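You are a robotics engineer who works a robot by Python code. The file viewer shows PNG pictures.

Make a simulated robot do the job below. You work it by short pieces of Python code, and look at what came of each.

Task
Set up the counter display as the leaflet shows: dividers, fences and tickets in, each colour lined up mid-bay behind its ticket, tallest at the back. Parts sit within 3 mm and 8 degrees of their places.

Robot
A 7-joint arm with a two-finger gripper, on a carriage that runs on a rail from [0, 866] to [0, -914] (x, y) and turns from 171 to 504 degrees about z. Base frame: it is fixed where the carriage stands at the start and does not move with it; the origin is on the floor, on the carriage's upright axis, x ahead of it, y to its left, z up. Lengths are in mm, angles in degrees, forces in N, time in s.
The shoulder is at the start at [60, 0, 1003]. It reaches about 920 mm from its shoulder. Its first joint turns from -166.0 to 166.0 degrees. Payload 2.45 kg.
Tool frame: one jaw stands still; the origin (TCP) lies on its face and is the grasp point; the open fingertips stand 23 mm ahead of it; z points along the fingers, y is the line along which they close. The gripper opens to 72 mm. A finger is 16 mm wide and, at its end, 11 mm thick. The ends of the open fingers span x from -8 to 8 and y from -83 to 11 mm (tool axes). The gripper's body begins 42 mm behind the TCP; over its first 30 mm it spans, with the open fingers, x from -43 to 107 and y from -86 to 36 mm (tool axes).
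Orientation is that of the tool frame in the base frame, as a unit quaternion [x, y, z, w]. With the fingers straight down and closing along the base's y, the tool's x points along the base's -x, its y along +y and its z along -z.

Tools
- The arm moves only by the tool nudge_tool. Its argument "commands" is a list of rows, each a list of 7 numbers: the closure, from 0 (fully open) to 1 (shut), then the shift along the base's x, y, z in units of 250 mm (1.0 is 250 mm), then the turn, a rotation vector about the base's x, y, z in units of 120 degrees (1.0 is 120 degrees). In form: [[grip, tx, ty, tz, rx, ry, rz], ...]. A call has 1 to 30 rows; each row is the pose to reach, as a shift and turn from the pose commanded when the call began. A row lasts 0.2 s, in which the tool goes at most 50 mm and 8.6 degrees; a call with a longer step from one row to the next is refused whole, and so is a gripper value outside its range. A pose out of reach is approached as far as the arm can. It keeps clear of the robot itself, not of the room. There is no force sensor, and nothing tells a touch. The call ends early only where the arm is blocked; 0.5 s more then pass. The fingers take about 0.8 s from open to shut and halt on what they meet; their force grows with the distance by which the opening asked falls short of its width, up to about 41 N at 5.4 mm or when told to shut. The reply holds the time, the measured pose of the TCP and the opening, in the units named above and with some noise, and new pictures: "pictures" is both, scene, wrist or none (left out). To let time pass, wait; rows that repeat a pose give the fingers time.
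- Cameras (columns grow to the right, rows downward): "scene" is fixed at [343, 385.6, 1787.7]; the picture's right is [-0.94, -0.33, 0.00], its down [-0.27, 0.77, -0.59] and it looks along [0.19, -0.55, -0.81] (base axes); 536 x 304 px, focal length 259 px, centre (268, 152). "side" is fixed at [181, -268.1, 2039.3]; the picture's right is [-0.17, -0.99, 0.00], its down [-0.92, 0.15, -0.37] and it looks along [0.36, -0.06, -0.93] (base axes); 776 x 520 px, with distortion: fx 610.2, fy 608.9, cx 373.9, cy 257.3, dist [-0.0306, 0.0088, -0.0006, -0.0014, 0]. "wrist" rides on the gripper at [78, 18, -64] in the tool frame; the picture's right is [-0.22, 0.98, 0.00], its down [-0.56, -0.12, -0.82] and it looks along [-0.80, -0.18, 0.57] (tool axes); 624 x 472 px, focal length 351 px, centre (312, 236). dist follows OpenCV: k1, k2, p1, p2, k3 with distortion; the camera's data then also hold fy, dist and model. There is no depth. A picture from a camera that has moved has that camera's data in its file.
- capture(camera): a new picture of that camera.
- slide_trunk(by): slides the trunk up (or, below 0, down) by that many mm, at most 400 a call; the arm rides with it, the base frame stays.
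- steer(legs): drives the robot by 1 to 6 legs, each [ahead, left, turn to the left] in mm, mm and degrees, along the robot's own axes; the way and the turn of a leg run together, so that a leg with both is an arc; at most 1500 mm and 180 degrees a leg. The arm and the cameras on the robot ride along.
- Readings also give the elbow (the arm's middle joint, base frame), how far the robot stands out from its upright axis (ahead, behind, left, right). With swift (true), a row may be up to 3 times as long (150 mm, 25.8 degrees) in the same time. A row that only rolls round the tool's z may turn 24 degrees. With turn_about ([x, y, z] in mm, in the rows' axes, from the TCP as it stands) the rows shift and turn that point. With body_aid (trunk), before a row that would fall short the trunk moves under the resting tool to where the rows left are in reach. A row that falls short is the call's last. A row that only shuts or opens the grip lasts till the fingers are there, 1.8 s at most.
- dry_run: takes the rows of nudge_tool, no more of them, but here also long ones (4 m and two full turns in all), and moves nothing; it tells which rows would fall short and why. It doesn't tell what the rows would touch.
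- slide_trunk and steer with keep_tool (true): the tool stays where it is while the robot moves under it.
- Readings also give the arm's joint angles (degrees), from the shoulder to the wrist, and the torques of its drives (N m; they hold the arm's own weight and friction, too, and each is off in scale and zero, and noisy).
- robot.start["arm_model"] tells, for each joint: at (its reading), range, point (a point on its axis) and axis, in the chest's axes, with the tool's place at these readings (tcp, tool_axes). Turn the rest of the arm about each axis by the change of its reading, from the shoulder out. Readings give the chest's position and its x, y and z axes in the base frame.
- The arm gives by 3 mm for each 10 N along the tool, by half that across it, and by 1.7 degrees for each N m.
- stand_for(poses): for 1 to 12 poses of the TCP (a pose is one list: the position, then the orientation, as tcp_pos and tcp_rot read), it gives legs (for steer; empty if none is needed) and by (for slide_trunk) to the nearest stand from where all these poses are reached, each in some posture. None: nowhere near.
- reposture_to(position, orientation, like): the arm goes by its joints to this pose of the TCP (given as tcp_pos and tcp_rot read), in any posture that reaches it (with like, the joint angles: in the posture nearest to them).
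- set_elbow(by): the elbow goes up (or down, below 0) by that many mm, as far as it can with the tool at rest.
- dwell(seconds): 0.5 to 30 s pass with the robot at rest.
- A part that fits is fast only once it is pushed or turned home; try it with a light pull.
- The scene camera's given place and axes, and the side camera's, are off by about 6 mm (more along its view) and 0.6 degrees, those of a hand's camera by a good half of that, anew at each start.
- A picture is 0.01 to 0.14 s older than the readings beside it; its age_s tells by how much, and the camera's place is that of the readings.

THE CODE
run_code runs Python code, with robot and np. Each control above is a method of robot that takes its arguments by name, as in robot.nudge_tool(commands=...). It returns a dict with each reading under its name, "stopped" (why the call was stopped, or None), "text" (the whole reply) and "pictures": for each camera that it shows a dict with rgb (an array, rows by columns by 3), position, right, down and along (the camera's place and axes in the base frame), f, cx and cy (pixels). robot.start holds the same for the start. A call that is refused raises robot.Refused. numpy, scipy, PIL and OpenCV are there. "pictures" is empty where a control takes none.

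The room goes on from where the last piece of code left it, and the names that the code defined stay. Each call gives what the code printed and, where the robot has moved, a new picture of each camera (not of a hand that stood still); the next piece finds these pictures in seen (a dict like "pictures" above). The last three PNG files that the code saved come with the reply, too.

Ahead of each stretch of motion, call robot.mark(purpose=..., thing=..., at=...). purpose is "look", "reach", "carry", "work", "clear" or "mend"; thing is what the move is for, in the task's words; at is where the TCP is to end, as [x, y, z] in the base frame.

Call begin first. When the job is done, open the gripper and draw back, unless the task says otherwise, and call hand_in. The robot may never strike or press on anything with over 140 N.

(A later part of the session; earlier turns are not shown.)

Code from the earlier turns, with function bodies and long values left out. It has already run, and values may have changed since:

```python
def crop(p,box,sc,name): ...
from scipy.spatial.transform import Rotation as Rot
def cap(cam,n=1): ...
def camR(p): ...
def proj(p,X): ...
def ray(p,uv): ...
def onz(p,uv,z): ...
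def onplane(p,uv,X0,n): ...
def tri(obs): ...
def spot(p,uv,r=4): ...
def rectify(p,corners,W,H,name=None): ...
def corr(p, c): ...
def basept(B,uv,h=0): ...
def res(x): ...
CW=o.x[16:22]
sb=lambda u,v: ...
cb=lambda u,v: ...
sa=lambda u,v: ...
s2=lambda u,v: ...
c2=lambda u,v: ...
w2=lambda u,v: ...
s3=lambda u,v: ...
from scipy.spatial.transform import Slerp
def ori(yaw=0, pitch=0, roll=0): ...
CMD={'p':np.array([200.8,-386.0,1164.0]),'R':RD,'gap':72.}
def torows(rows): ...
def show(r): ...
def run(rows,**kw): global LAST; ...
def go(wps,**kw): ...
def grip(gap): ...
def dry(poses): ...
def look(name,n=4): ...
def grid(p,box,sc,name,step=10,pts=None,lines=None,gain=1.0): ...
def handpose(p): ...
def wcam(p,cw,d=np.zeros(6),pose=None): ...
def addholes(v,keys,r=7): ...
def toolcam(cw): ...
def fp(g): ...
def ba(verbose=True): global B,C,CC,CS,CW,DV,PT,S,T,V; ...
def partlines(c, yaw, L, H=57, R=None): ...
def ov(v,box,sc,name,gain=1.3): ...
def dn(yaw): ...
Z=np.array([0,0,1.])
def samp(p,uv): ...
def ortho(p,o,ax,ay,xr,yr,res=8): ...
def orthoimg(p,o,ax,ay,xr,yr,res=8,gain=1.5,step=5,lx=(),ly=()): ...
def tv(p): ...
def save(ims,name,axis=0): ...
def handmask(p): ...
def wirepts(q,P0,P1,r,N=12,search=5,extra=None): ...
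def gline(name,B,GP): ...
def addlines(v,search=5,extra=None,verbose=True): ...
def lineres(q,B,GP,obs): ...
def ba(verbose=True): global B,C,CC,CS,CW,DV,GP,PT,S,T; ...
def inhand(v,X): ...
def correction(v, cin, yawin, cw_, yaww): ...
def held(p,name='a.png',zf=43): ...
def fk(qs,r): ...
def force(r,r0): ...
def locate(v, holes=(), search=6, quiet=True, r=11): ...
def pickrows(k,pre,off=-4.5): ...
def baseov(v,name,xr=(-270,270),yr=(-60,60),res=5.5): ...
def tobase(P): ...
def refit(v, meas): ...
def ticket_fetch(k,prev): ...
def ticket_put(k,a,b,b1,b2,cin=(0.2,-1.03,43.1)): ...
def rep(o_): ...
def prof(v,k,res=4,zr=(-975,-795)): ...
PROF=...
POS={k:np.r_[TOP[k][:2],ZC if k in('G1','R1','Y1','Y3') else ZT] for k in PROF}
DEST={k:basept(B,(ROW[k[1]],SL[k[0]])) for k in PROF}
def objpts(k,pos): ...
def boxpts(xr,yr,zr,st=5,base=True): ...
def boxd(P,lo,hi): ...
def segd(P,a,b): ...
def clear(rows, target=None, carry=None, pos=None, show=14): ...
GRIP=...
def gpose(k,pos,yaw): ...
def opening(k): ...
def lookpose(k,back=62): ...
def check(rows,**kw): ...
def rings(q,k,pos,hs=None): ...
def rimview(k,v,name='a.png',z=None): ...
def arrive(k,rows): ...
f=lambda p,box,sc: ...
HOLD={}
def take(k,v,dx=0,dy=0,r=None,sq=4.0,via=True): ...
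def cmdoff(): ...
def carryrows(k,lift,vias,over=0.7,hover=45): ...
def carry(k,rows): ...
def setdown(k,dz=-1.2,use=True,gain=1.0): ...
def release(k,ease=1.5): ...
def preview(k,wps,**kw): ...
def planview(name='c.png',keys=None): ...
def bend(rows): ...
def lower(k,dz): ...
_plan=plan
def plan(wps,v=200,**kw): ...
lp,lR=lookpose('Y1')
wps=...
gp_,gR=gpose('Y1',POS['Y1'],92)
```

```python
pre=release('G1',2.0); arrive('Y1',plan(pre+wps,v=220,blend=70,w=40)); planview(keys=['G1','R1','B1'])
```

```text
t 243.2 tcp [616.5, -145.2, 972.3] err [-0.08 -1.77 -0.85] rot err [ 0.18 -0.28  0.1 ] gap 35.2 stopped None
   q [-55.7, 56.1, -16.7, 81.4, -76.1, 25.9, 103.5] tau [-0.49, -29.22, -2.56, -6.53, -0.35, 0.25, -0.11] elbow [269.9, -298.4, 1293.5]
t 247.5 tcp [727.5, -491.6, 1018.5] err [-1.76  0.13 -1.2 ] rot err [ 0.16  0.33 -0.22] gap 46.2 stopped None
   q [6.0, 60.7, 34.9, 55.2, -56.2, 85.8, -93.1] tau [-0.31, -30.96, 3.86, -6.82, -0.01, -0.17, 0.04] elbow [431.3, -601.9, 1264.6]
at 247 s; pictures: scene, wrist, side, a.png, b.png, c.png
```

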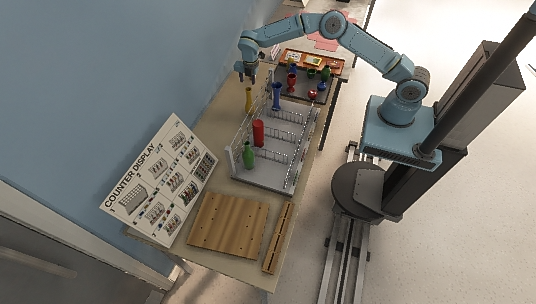

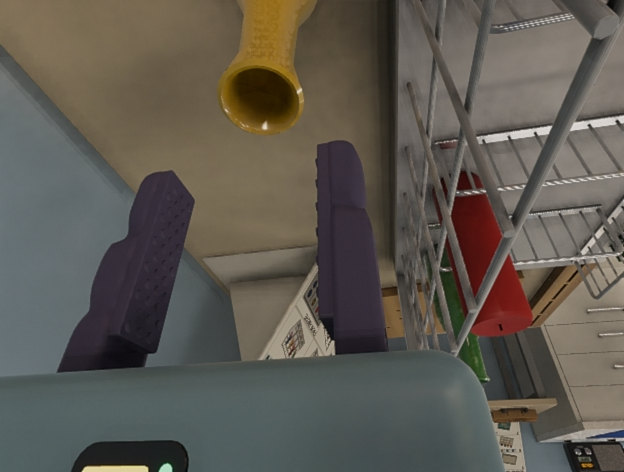

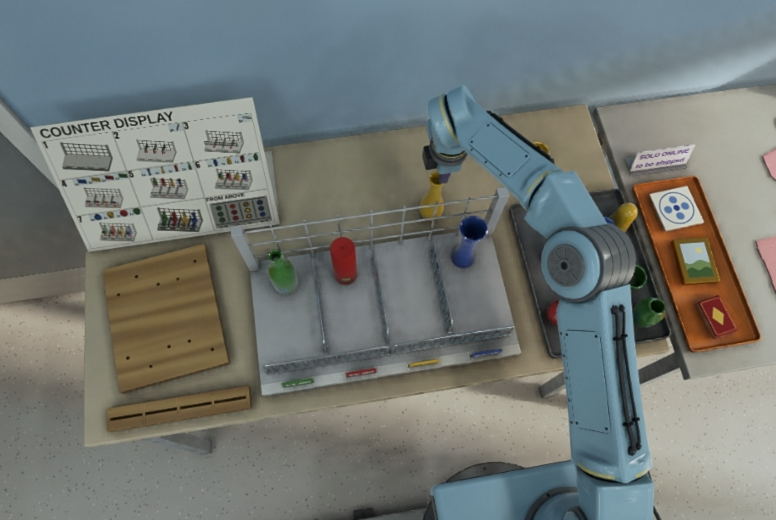

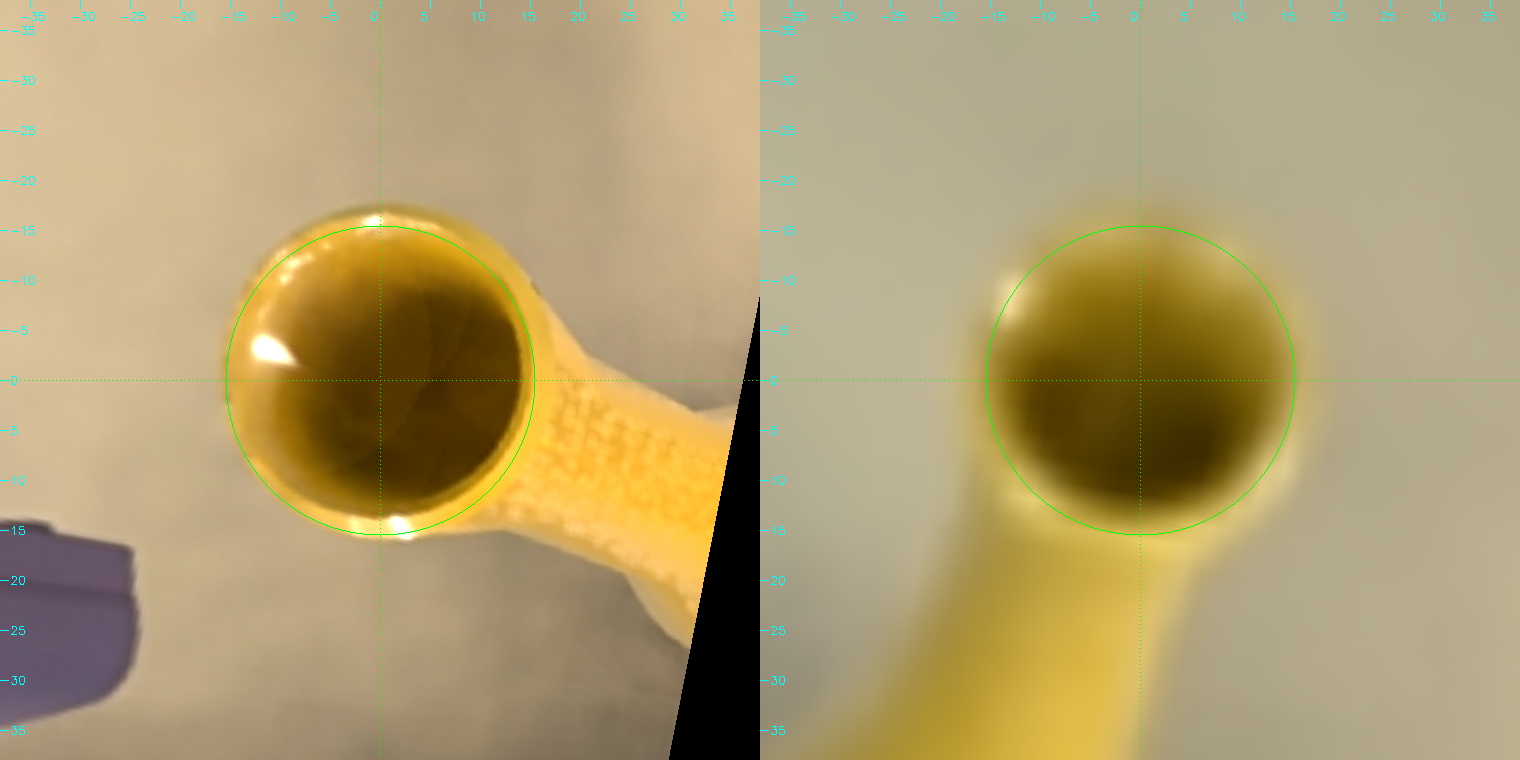

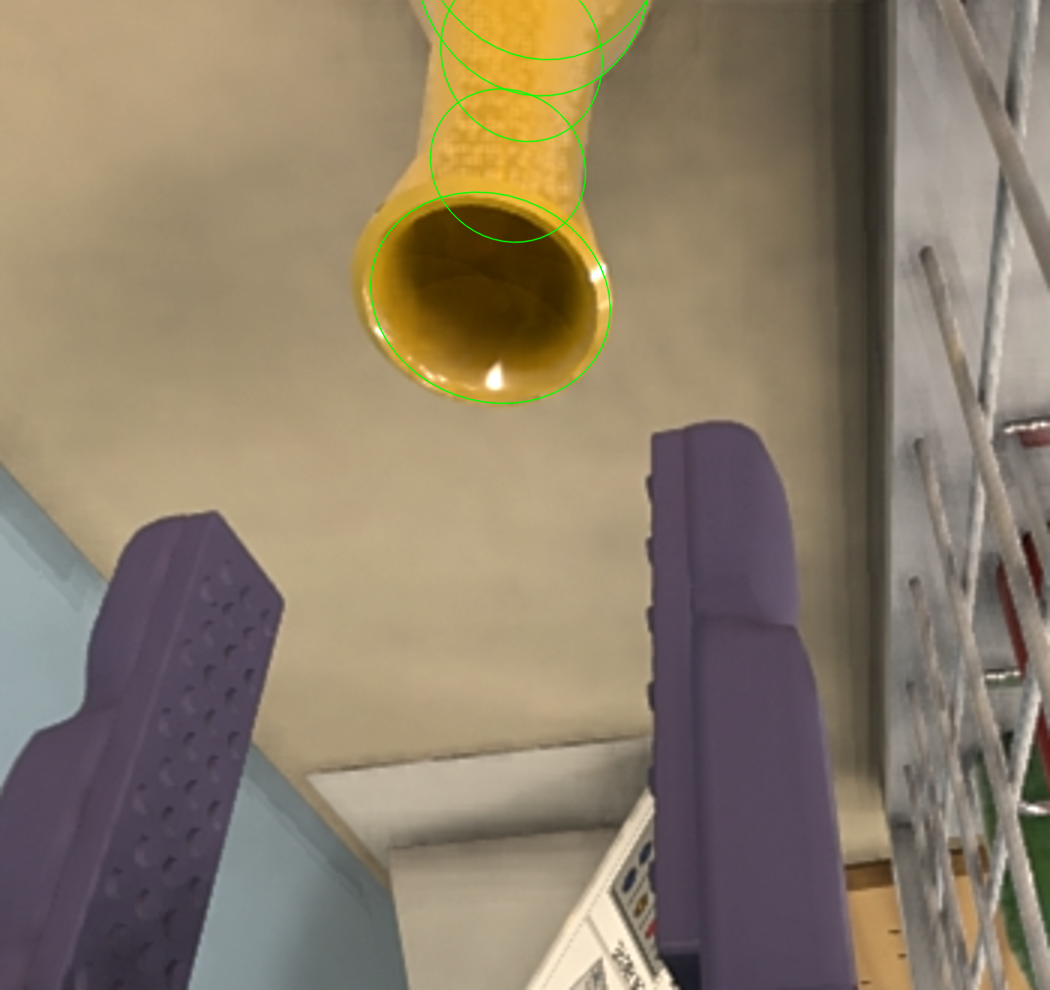

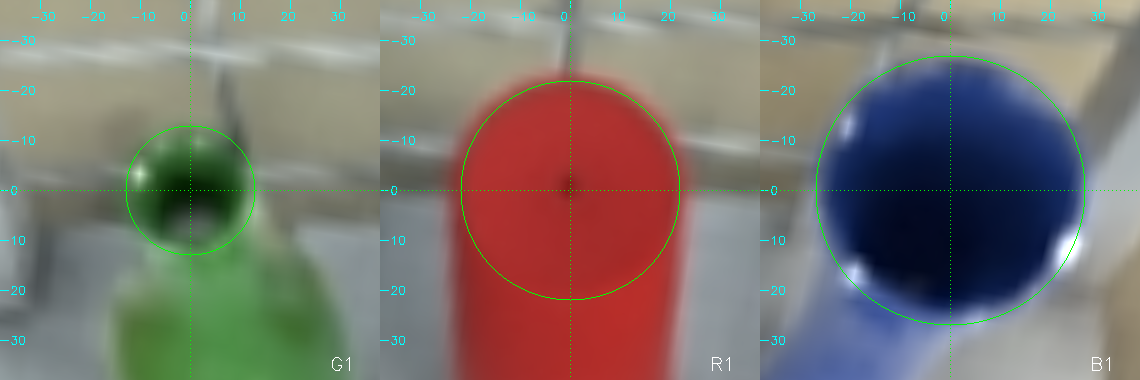

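```python
PROF['Y1'][-1]=(154,16.6)
take('Y1','Y1_1',0.9,-0.7,16.5,sq=4.5)
rows=carryrows('Y1',110,[(735,-480,1062,80),(612,-412,1062,30),(616,-406,940,15)],over=-4.5)
print(robot.dry_run(commands=torows(rows[1::2]))['text'],len(rows))
```

```text
reach 683 
t 249.6 tcp [735.2, -493.6, 957.1] err [ 0.2  -0.97 -1.58] rot err [ 0.41 -0.07 -0.22] gap 32.8 stopped None
   q [6.6, 66.0, 36.0, 56.0, -57.8, 79.3, -89.0] tau [-0.26, -31.83, 4.5, -6.23, -0.02, -0.12, 0.05] elbow [443.1, -608.5, 1238.5]
off [0.35 0.45 0.98] tgt [ 616.56 -389.65  992.54]
  reach 721 
every row is in reach 24
at 250 s; pictures: scene, wrist, side, b.png
```

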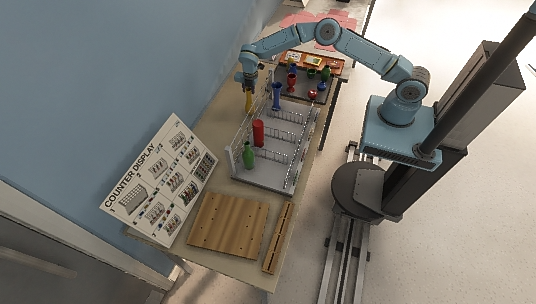

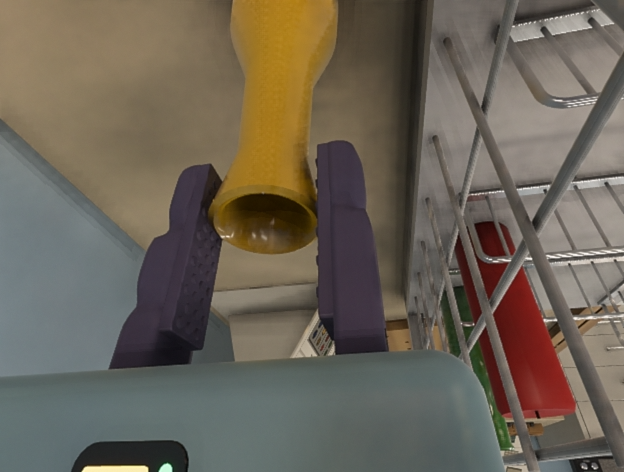

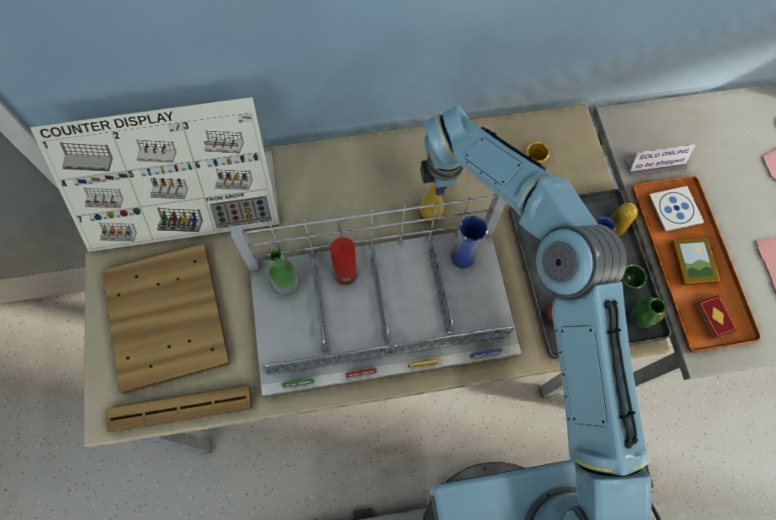

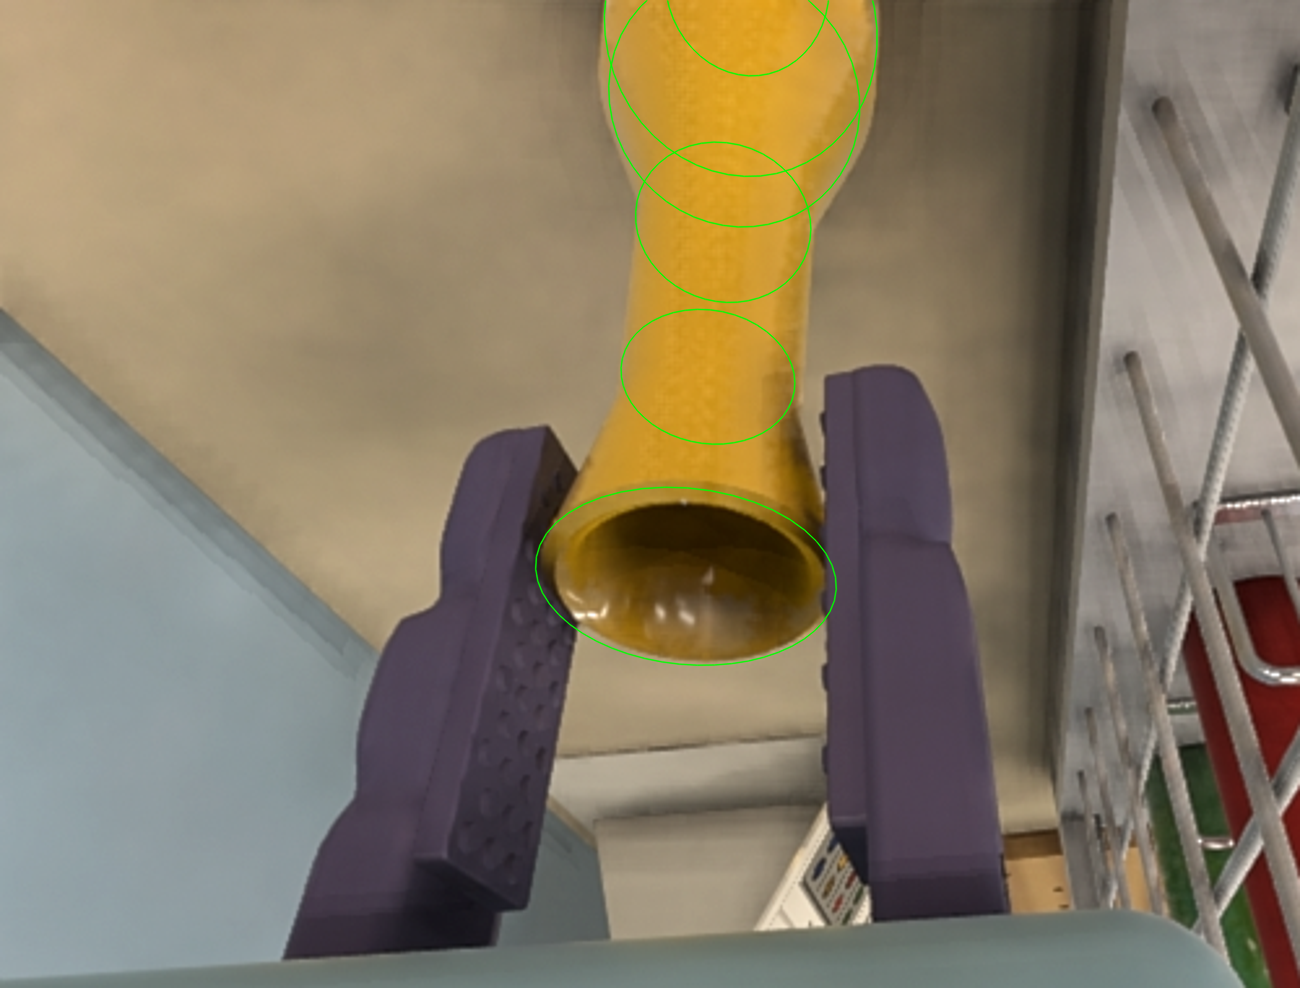

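```python
print(CMD, len(rows))
carry('Y1',rows)
```

```text
{'p': array([ 735.  , -492.63,  958.68]), 'R': Rotation.from_matrix(array([[ 0.03, -1.  ,  0.  ],
                            [-1.  , -0.03,  0.  ],
                            [-0.  ,  0.  , -1.  ]])), 'gap': 28.5} 24
t 255.2 tcp [616.9, -391.4, 997.1] err [ 0.34 -1.75  0.06] rot err [ 0.13 -0.1  -0.18] gap 32.8 stopped None
   q [-4.2, 48.0, 25.4, 84.1, -40.1, 62.2, 4.8] tau [-0.58, -27.47, 3.29, -7.31, 0.01, 0.07, -0.03] elbow [382.5, -543.7, 1344.4]
hand-cmd+off [ 0.16 -1.03  0.55] foot [ 0.29 -0.71  5.16]
at 255 s; pictures: scene, wrist, side, b.png
```

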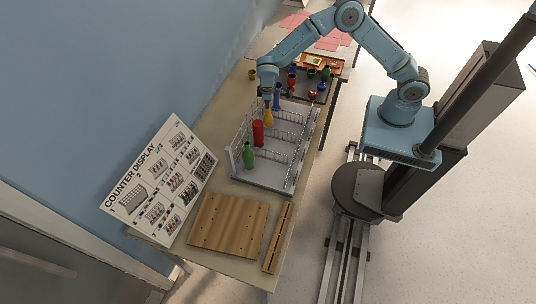

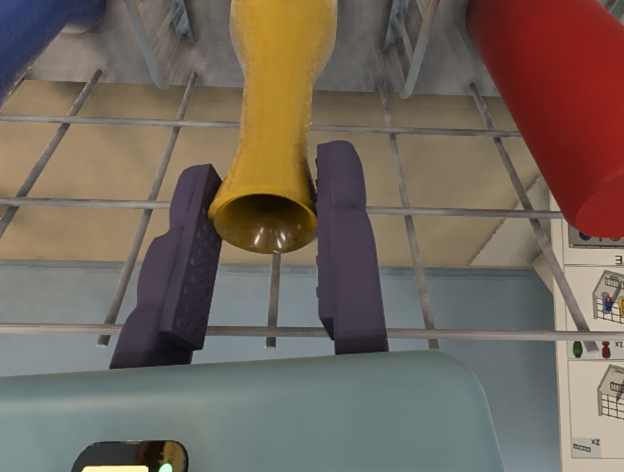

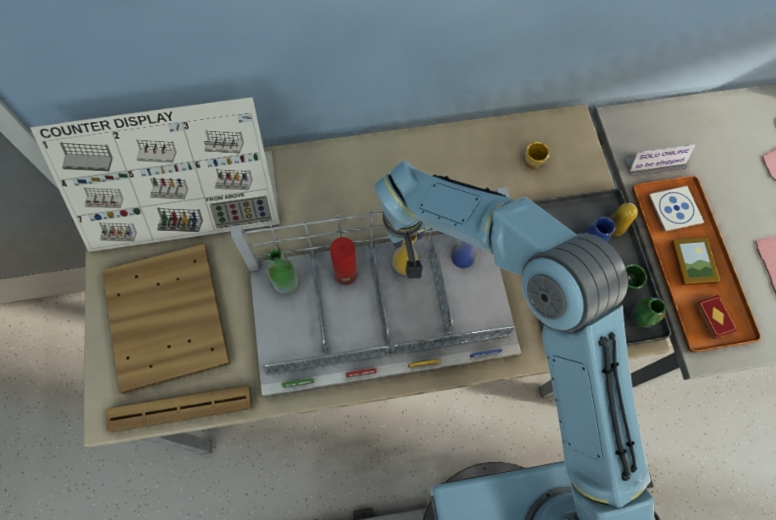

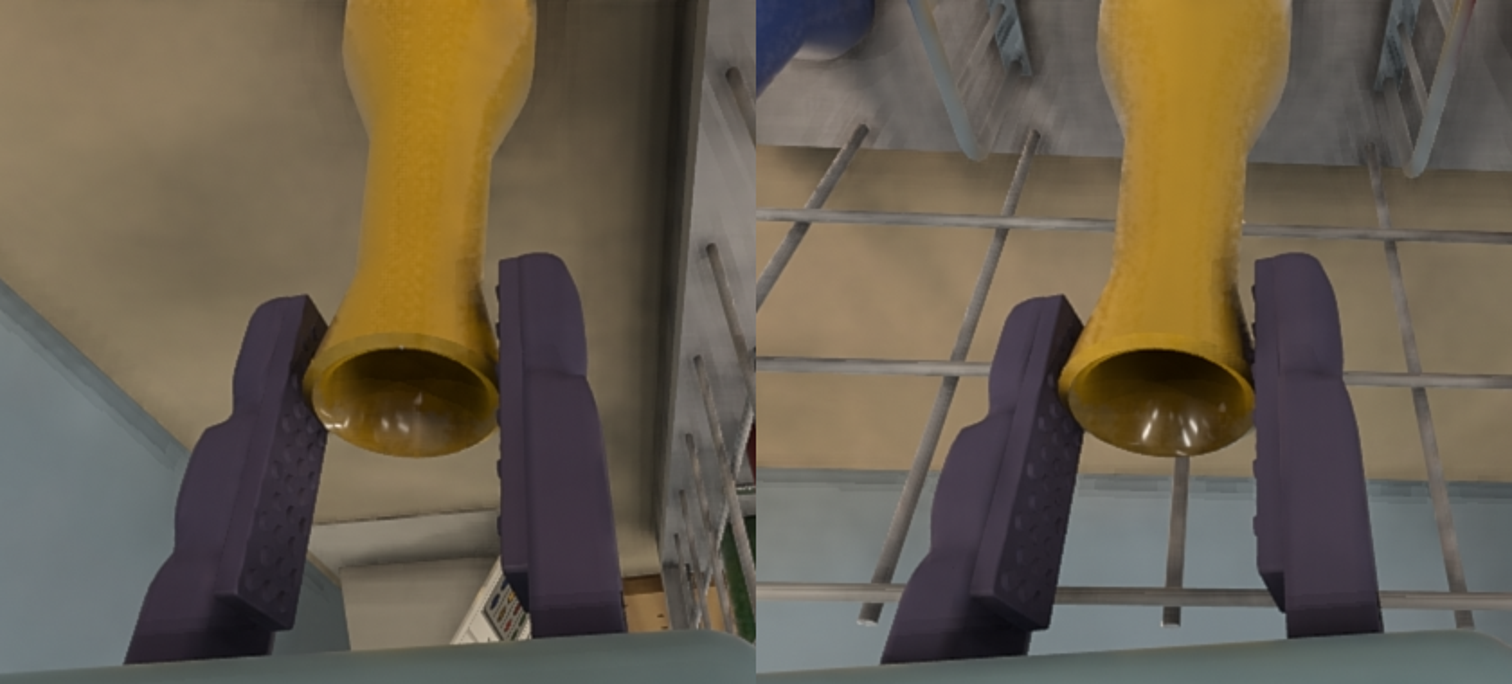

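```python
import inspect
setdown('Y1',dz=-0.9,gain=0.5)
```

```text
Y1_3 v1 3 2.4; Y1_3 v2 13 1.52; Y1_3 v3 13 1.82; Y1_3 v5 6 1.9; Y1_3 v6 9 1.8; Y1_3 h0 18 -0.1; Y1_3 h1 11 -0.1; Y1_3 h2 10 -1.35; 
Y1_3 v1 4 0.55; Y1_3 v2 14 -0.4; Y1_3 v3 14 0.1; Y1_3 v4 9 -2.58; Y1_3 v5 6 0.22; Y1_3 v6 9 -0.3; Y1_3 h0 17 0.17; Y1_3 h1 12 -0.03; Y1_3 h2 10 -0.35; 
Y1_3 n 95 0 chi2 179.8 d [-0.26  0.   -0.46  0.12 -0.13  0.3 ] hand [ 616.11 -391.13  996.28] -cmd [-0.45 -1.48 -0.75] [ 0.24 -0.19  0.18] sd [0.13 0.14 0.07 0.04 0.07 0.04]
foot error by grid [ 1.36 -0.07  7.27]
t 255.9 tcp [616.8, -390.0, 991.1] err [ 0.92 -0.38 -0.54] rot err [ 0.01 -0.11 -0.18] gap 32.8 stopped None
   q [-4.4, 48.2, 25.1, 84.5, -40.1, 61.5, 5.4] tau [0.08, -24.74, 3.35, -6.13, -0.01, -0.13, -0.04] elbow [383.5, -543.4, 1346.7]
force [0.72 0.9  4.68]
hand-cmd+off [0.77 0.05 0.78] foot [0.35 0.12 0.02]


Y1_4 n 79 0 chi2 34.1 d [-0.69 -0.1   0.2   0.02 -0.03 -0.01] hand [ 615.61 -390.11  991.78] -cmd [-0.27 -0.49  0.15] [ 0.03 -0.15 -0.16] sd [0.13 0.14 0.07 0.04 0.07 0.05]
at 256 s; pictures: scene, wrist, side, b.png
```

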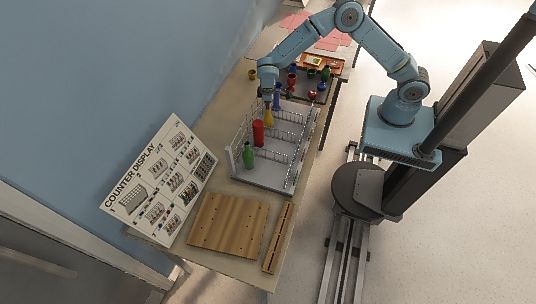

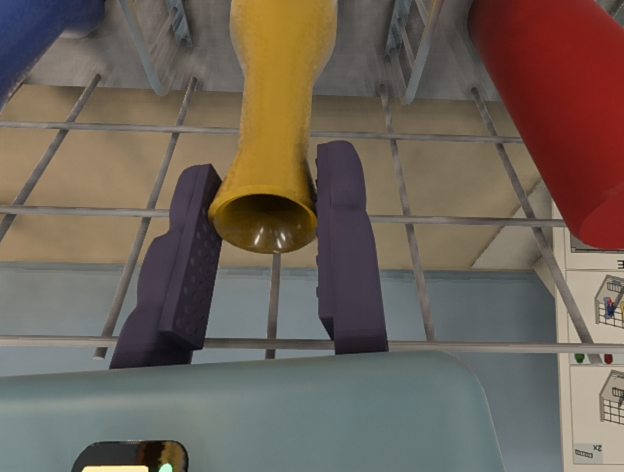

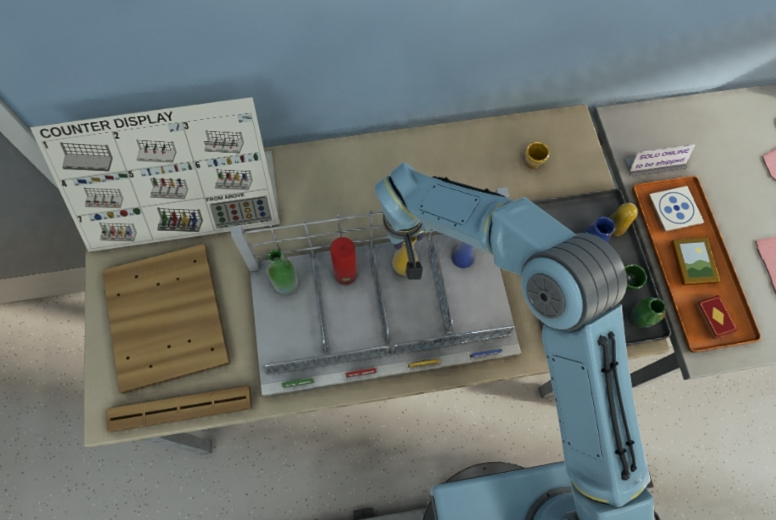

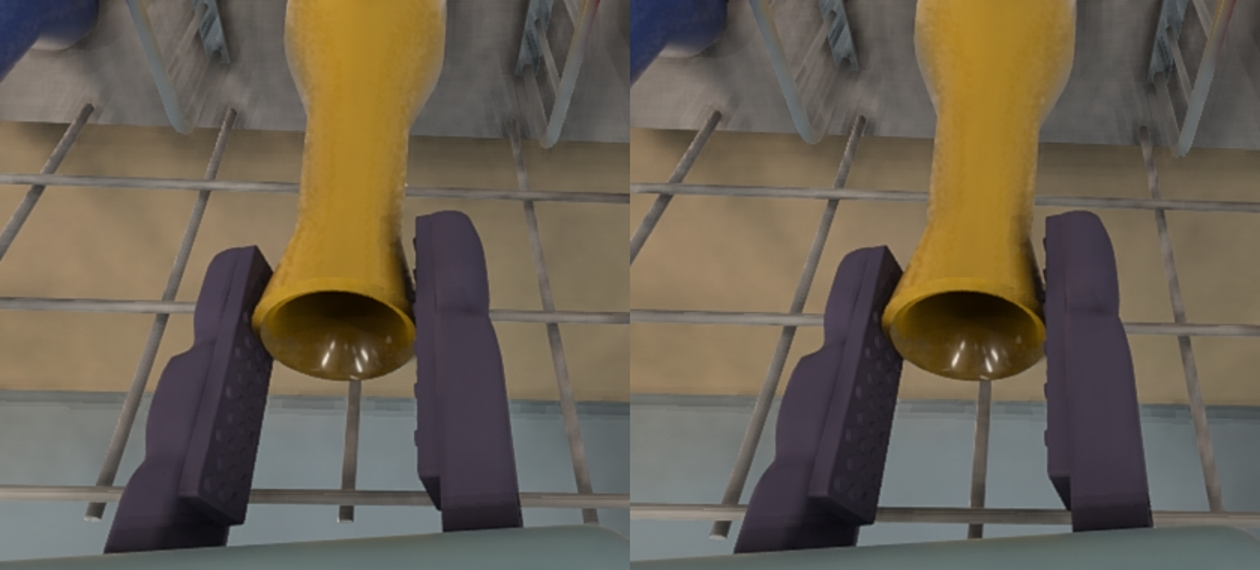

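```python
lower('Y1',1.2)
print(POS); print(DEST); print(PROF); print(GRIP)
```

```text
t 256.3 tcp [616.7, -390.3, 991.1] err [ 0.82 -0.68  0.66] rot err [ 0.13 -0.1  -0.18] gap 32.8 stopped None
   q [-4.3, 48.2, 25.2, 84.5, -40.1, 61.4, 5.3] tau [-0.98, -23.65, 2.32, -5.25, -0.24, -0.18, 0.08] elbow [381.0, -546.0, 1343.1]
force [ 1.61 -0.22  7.85]
hand-cmd+off [ 0.67 -0.19  1.99]


Y1_5 n 80 0 chi2 33.3 d [-0.54  0.    0.19  0.   -0.02 -0.02] hand [ 615.66 -390.25  991.77] -cmd [-0.22 -0.64  1.33] [ 0.11 -0.14 -0.16] sd [0.13 0.14 0.07 0.04 0.07 0.05]
{'G1': array([ 620.85, -155.94,  837.56]), 'R1': array([ 620.65, -280.94,  836.16]), 'Y1': array([ 750.64, -491.71,  803.7 ]), 'B1': array([ 620.26, -530.94,  834.96]), 'R2': array([ 597.54, -728.98,  806.5 ]), 'B2': array([ 618.17, -822.9 ,  806.5 ]), 'Y2': array([ 652.41, -897.58,  806.5 ]), 'G2': array([ 434.6 , -876.77,  806.5 ]), 'R3': array([ 469.24, -705.09,  806.5 ]), 'B3': array([ 434.03, -794.83,  806.5 ]), 'G3': array([ 515.53, -873.69,  806.5 ]), 'Y3': array([ 840.78, -752.99,  803.7 ])}
{'G1': array([ 620.85, -155.94,  837.56]), 'R1': array([ 620.65, -280.94,  836.16]), 'Y1': array([ 620.46, -405.94,  837.56]), 'B1': array([ 620.26, -530.94,  836.16]), 'R2': array([ 554.65, -280.84,  836.16]), 'B2': array([ 554.26, -530.84,  836.16]), 'Y2': array([ 554.46, -405.84,  836.16]), 'G2': array([ 554.85, -155.84,  836.16]), 'R3': array([ 488.65, -280.73,  836.16]), 'B3': array([ 488.26, -530.73,  836.16]), 'G3': array([ 488.85, -155.73,  836.16]), 'Y3': array([ 488.46, -405.73,  837.56])}
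{'G1': [(0, 24), (75, 26), (95, 21), (112, 11.5), (152, 11), (157, 13)], 'R1': [(0, 23.4), (141, 23.4), (144.8, 22)], 'Y1': [(0, 17), (25, 26), (50, 22), (85, 13.5), (120, 11.5), (154, 16.6)], 'B1': [(0, 24), (20, 15.5), (60, 14), (110, 17), (148, 27)], 'R2': [(0, 24), (18, 11), (28, 13), (48, 24), (70, 25.5), (94, 25)], 'B2': [(0, 21), (12, 17), (48, 26.5), (76, 16), (93, 20)], 'Y2': [(0, 24), (62, 20), (76, 15), (84, 3)], 'G2': [(0, 18), (40, 27), (60, 25), (89, 16)], 'R3': [(0, 12), (10, 22), (25, 26), (40, 22), (47, 14)], 'B3': [(0, 24), (22, 26), (34, 13), (43, 13)], 'G3': [(0, 18), (25, 27), (43, 27)], 'Y3': [(0, 18), (33, 23), (41, 26)]}
{'R1': (122, 23.3, 2, 35, 18, 6), 'G1': (133, 11.1, 3, 49, -18, 2), 'Y1': (152, 16.5, 2, 0, 92, 15), 'B1': (146, 27, 2, 15, 0, 0), 'R2': (80, 25.3, 6, 18, -8, 0), 'B2': (91, 20, 8, 18, -15, 0), 'Y2': (55, 20.5, 15, 18, -20, 0), 'G2': (45, 27, 15, 15, -15, 0), 'R3': (25, 26, 15, 13, -10, 0), 'B3': (20, 26, 17, 11, -15, 0), 'G3': (38, 27, 8, 17, -20, 0), 'Y3': (39, 26, 10, 28, -10, 0)}
at 256 s; pictures: scene, wrist, side
```

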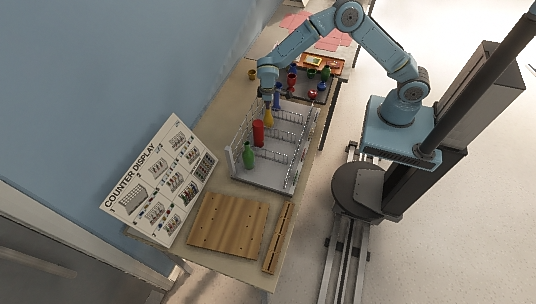

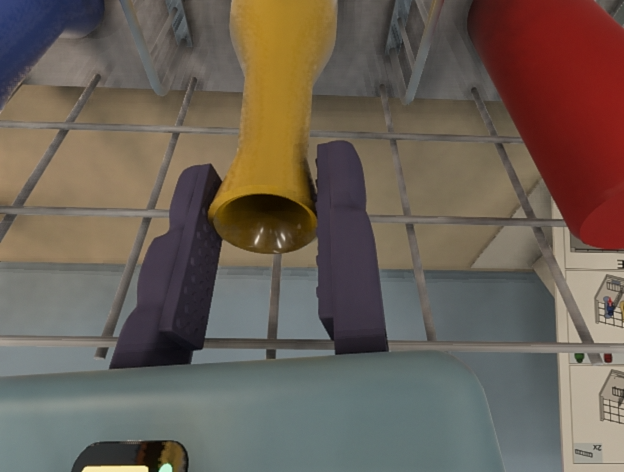

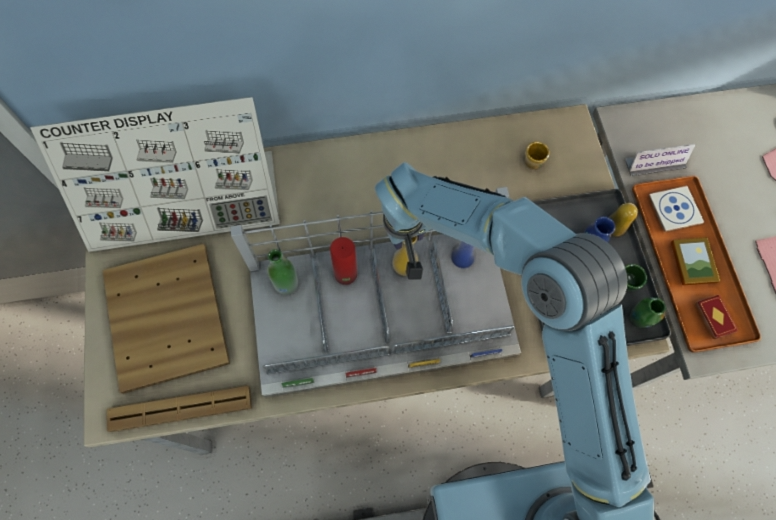

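```python
lp,lR=lookpose('R2'); print(lp)
wps=[(np.array([590,-440,1050.]),ori(6,8)),(np.array([565,-600,1040.]),ori(-4,16),opening('R2')),(lp+np.array([-8,10,40.]),lR),(lp,lR,opening('R2'),150)]
preview('Y1',wps,v=220,blend=70)
```

```text
[ 580.95 -696.05  951.17]
rows 10
  reach 566 
every row is in reach
at 256 s; pictures: scene, wrist, side
```

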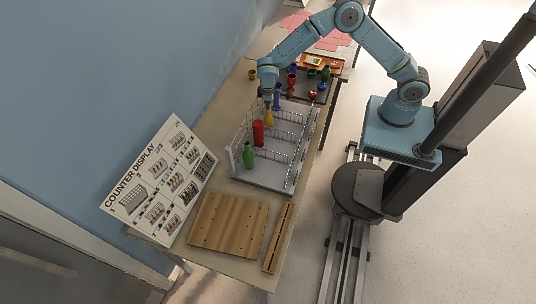

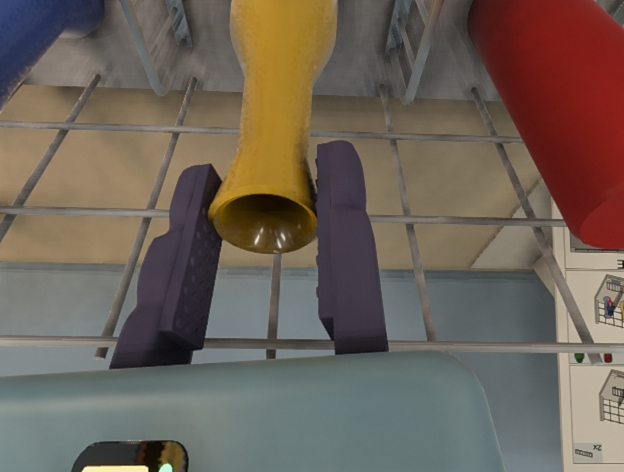

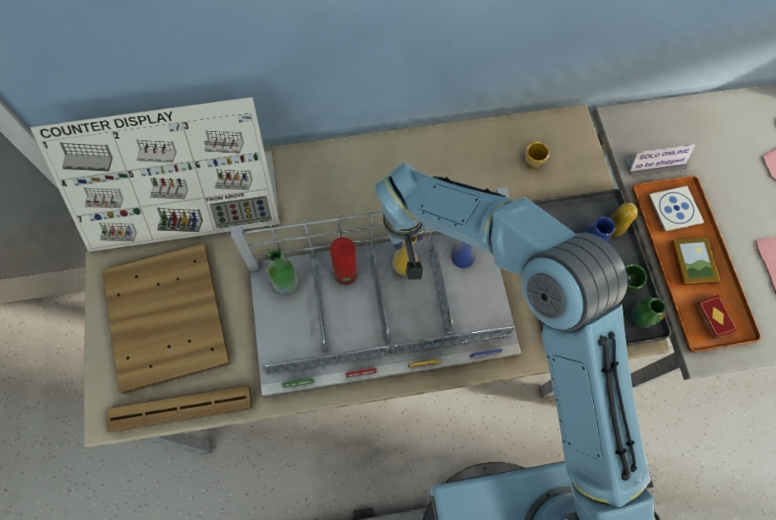

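```python
pre=release('Y1',2.0); arrive('R2',plan(pre+wps,v=220,blend=70)); planview(keys=['G1','R1','Y1','B1'])
```

```text
t 257.0 tcp [616.7, -390.1, 991.0] err [ 0.82 -0.48 -1.44] rot err [ 0.01 -0.11 -0.18] gap 44.6 stopped None
   q [-4.4, 48.2, 25.1, 84.6, -40.1, 61.3, 5.4] tau [0.08, -26.78, 3.18, -6.79, -0.06, 0.0, -0.02] elbow [382.9, -545.1, 1342.9]
t 260.1 tcp [578.9, -697.1, 951.0] err [-2.05 -1.05 -0.17] rot err [ 0.21 -0.35 -0.09] gap 67.2 stopped None
   q [22.4, 39.7, 13.2, 112.4, -36.2, 14.1, 22.3] tau [-0.74, -22.26, 1.57, -4.86, -0.14, -0.34, -0.07] elbow [329.7, -690.1, 1387.8]
at 260 s; pictures: scene, wrist, side, a.png, b.png, c.png
```

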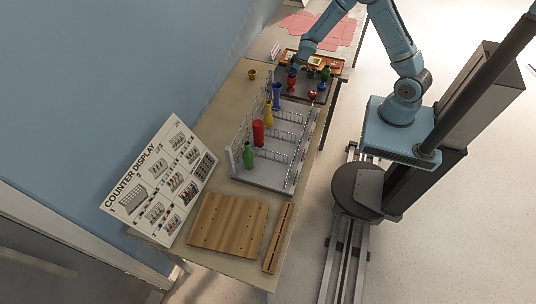

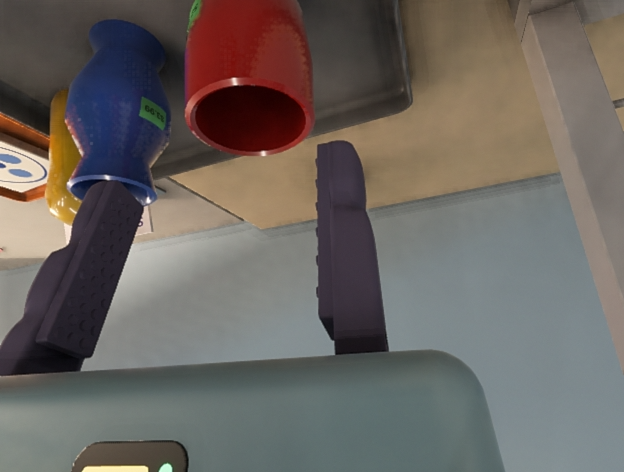

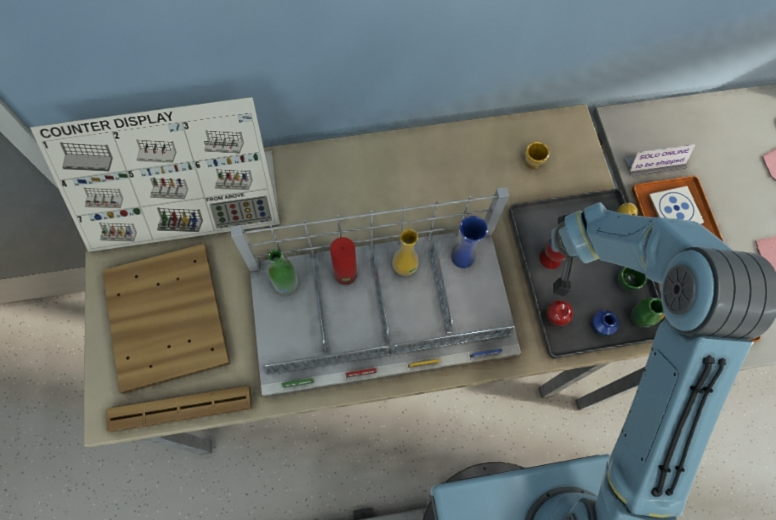

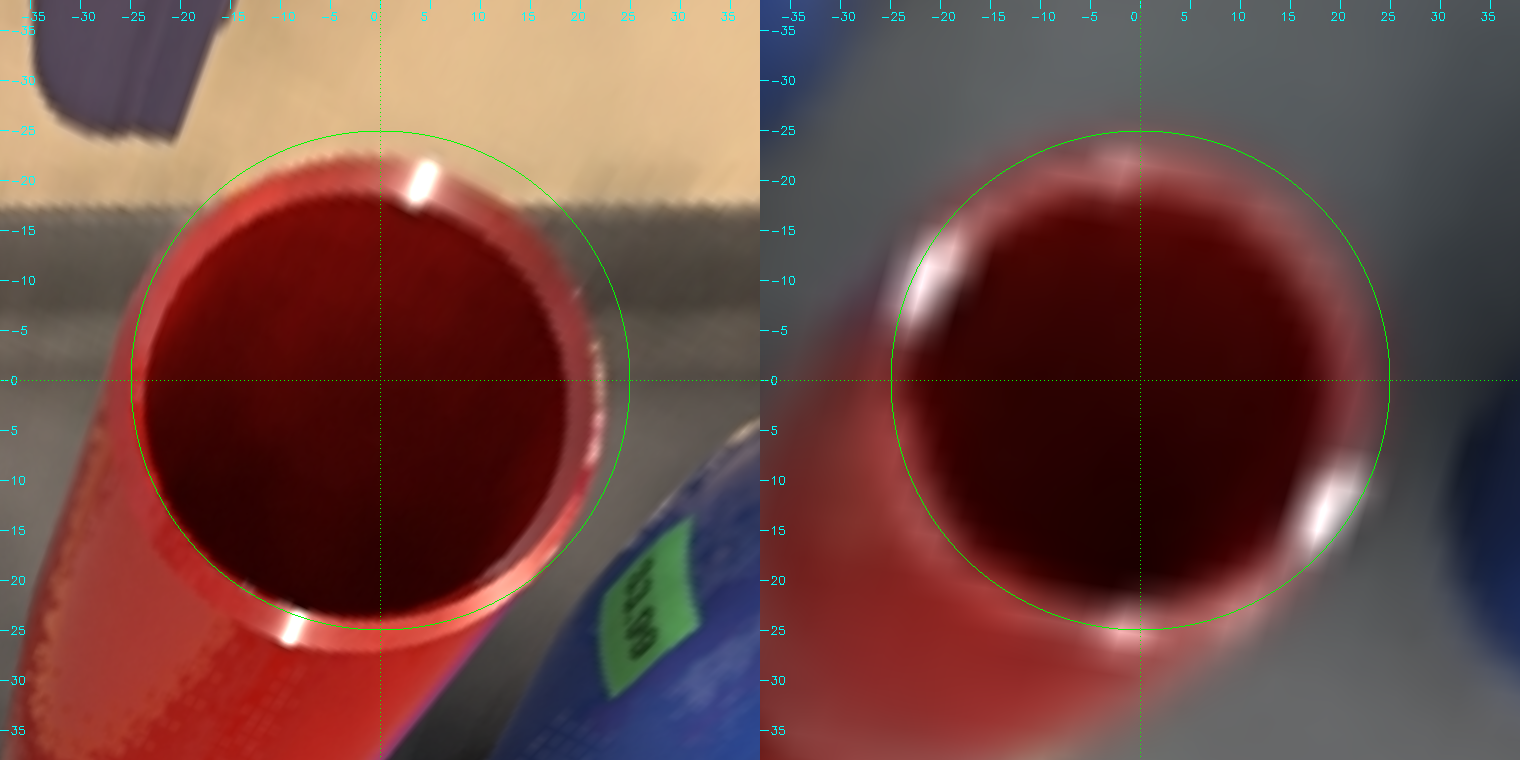

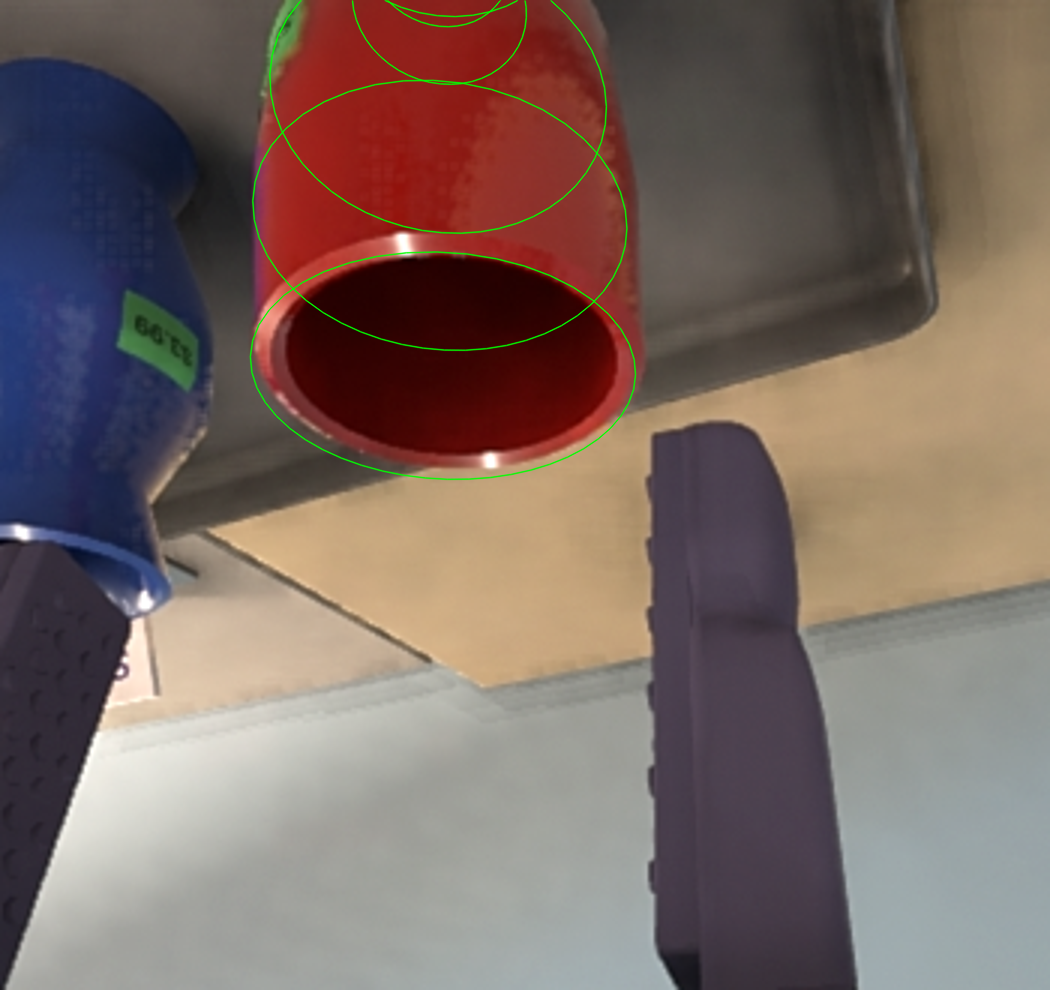

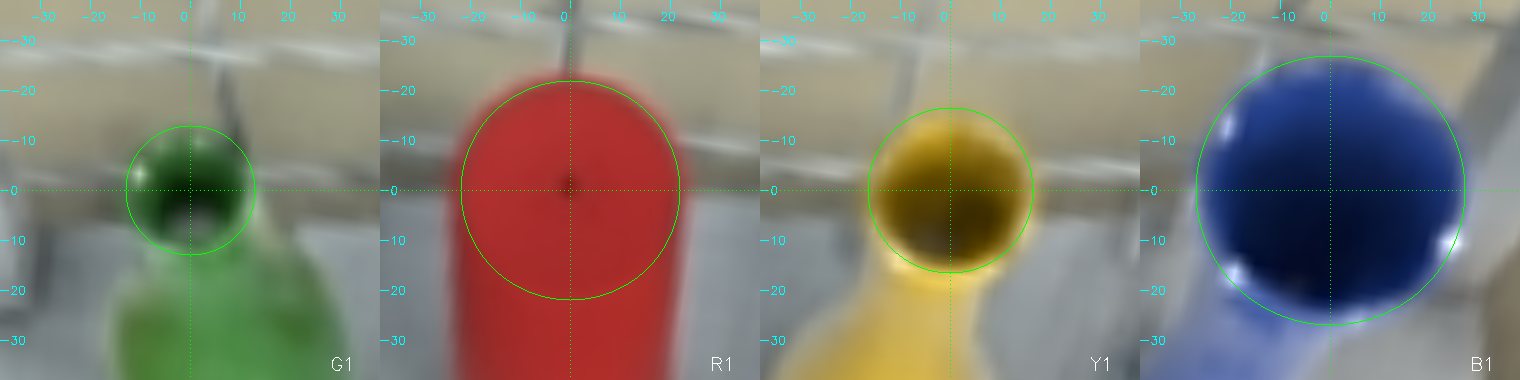

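```python
take('R2','R2_1',-1.9,2.0,25.4,sq=4.5)
rows=carryrows('R2',105,[(545,-640,925,-4),(520,-450,925,0),(535,-290,922,0)],over=-4.5)
```

```text
reach 495 
t 262.3 tcp [598.8, -701.1, 890.8] err [-0.49 -0.33 -1.33] rot err [ 0.22 -0.24 -0.09] gap 49.1 stopped None
   q [18.6, 47.9, 8.2, 108.1, -35.7, 8.5, 24.9] tau [-0.42, -25.15, 1.28, -4.68, -0.05, -0.27, -0.01] elbow [372.1, -684.2, 1343.0]
off [ 0.49  0.47 -0.07] tgt [ 553.29 -255.82  921.8 ]
  reach 549
at 262 s; pictures: scene, wrist, side, b.png
```

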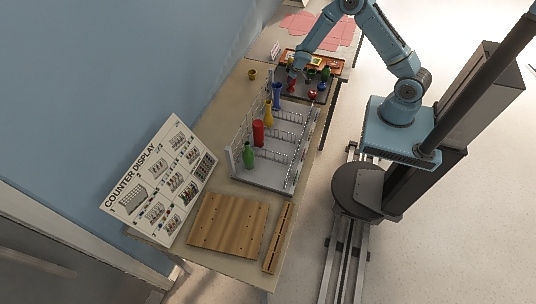

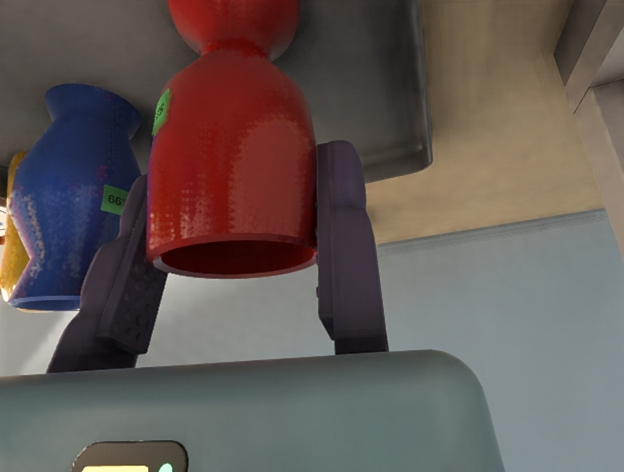

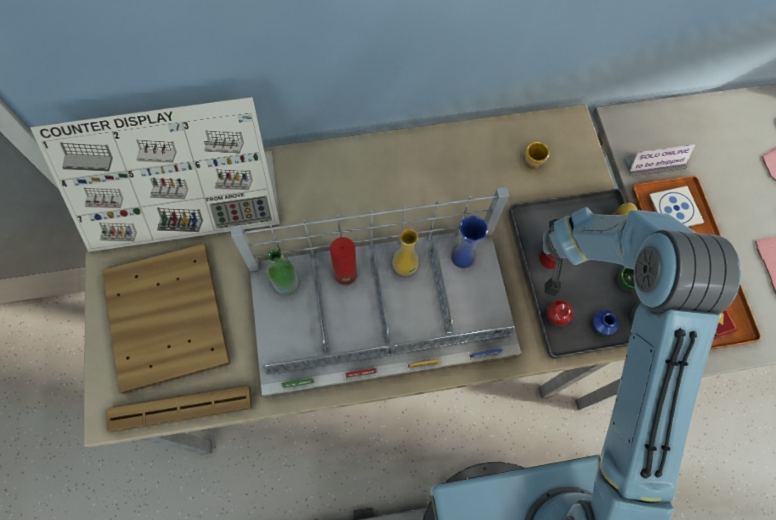

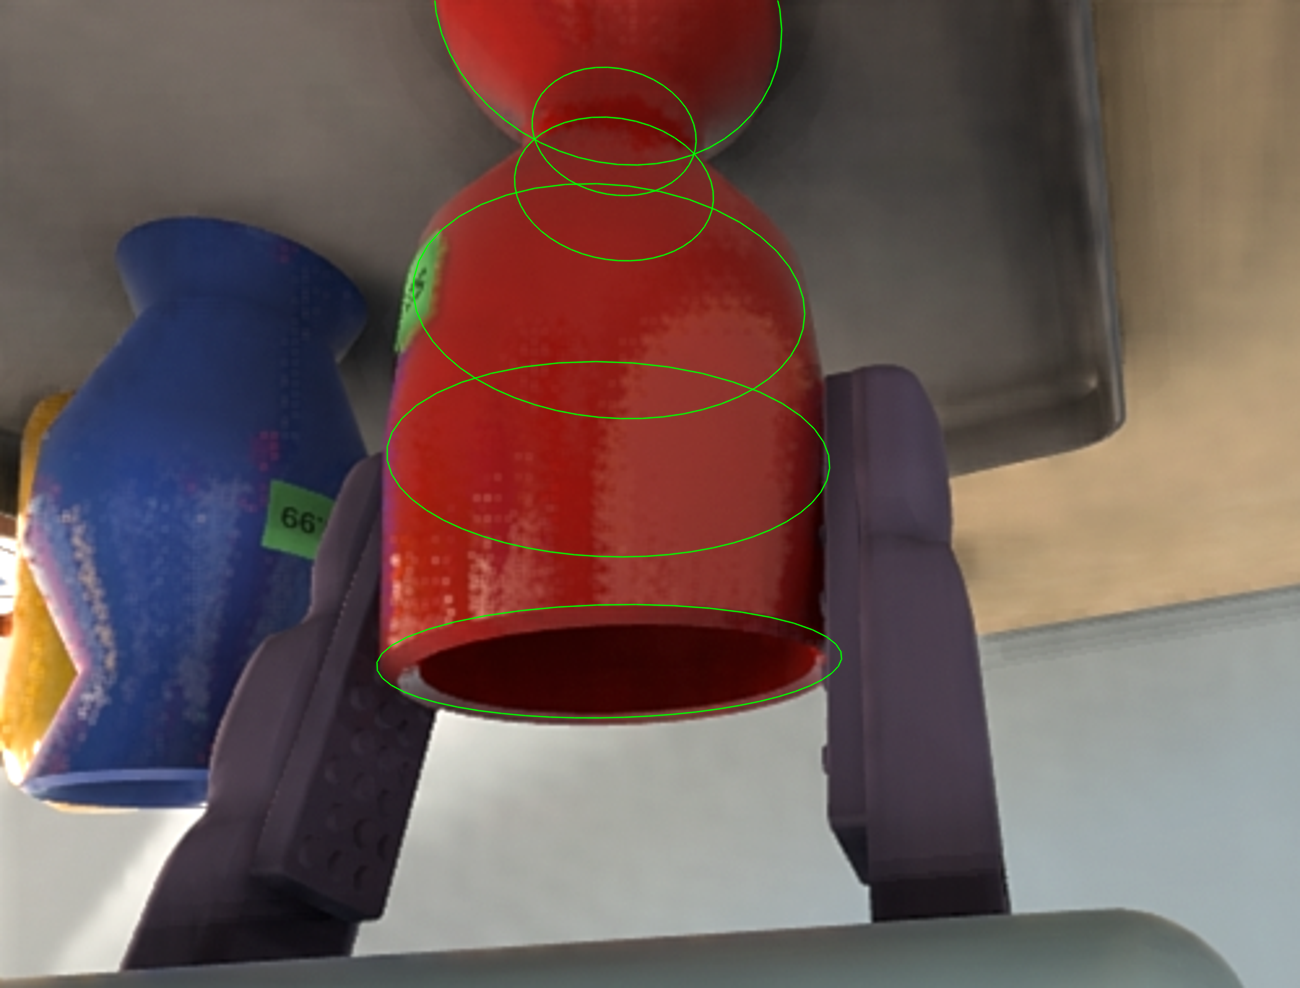

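```python
carry('R2',rows)
```

```text
t 266.8 tcp [554.2, -256.5, 925.6] err [ 0.91 -0.68 -0.7 ] rot err [ 0.13 -0.06 -0.1 ] gap 49.1 stopped None
   q [-34.6, 48.3, 3.5, 96.2, -40.9, 28.3, 59.2] tau [-0.43, -27.78, -0.05, -6.45, -0.21, -0.06, 0.01] elbow [326.5, -398.0, 1339.0]
hand-cmd+off [ 0.75  0.07 -0.03] foot [0.91 0.27 3.58]
at 267 s; pictures: scene, wrist, side, b.png
```

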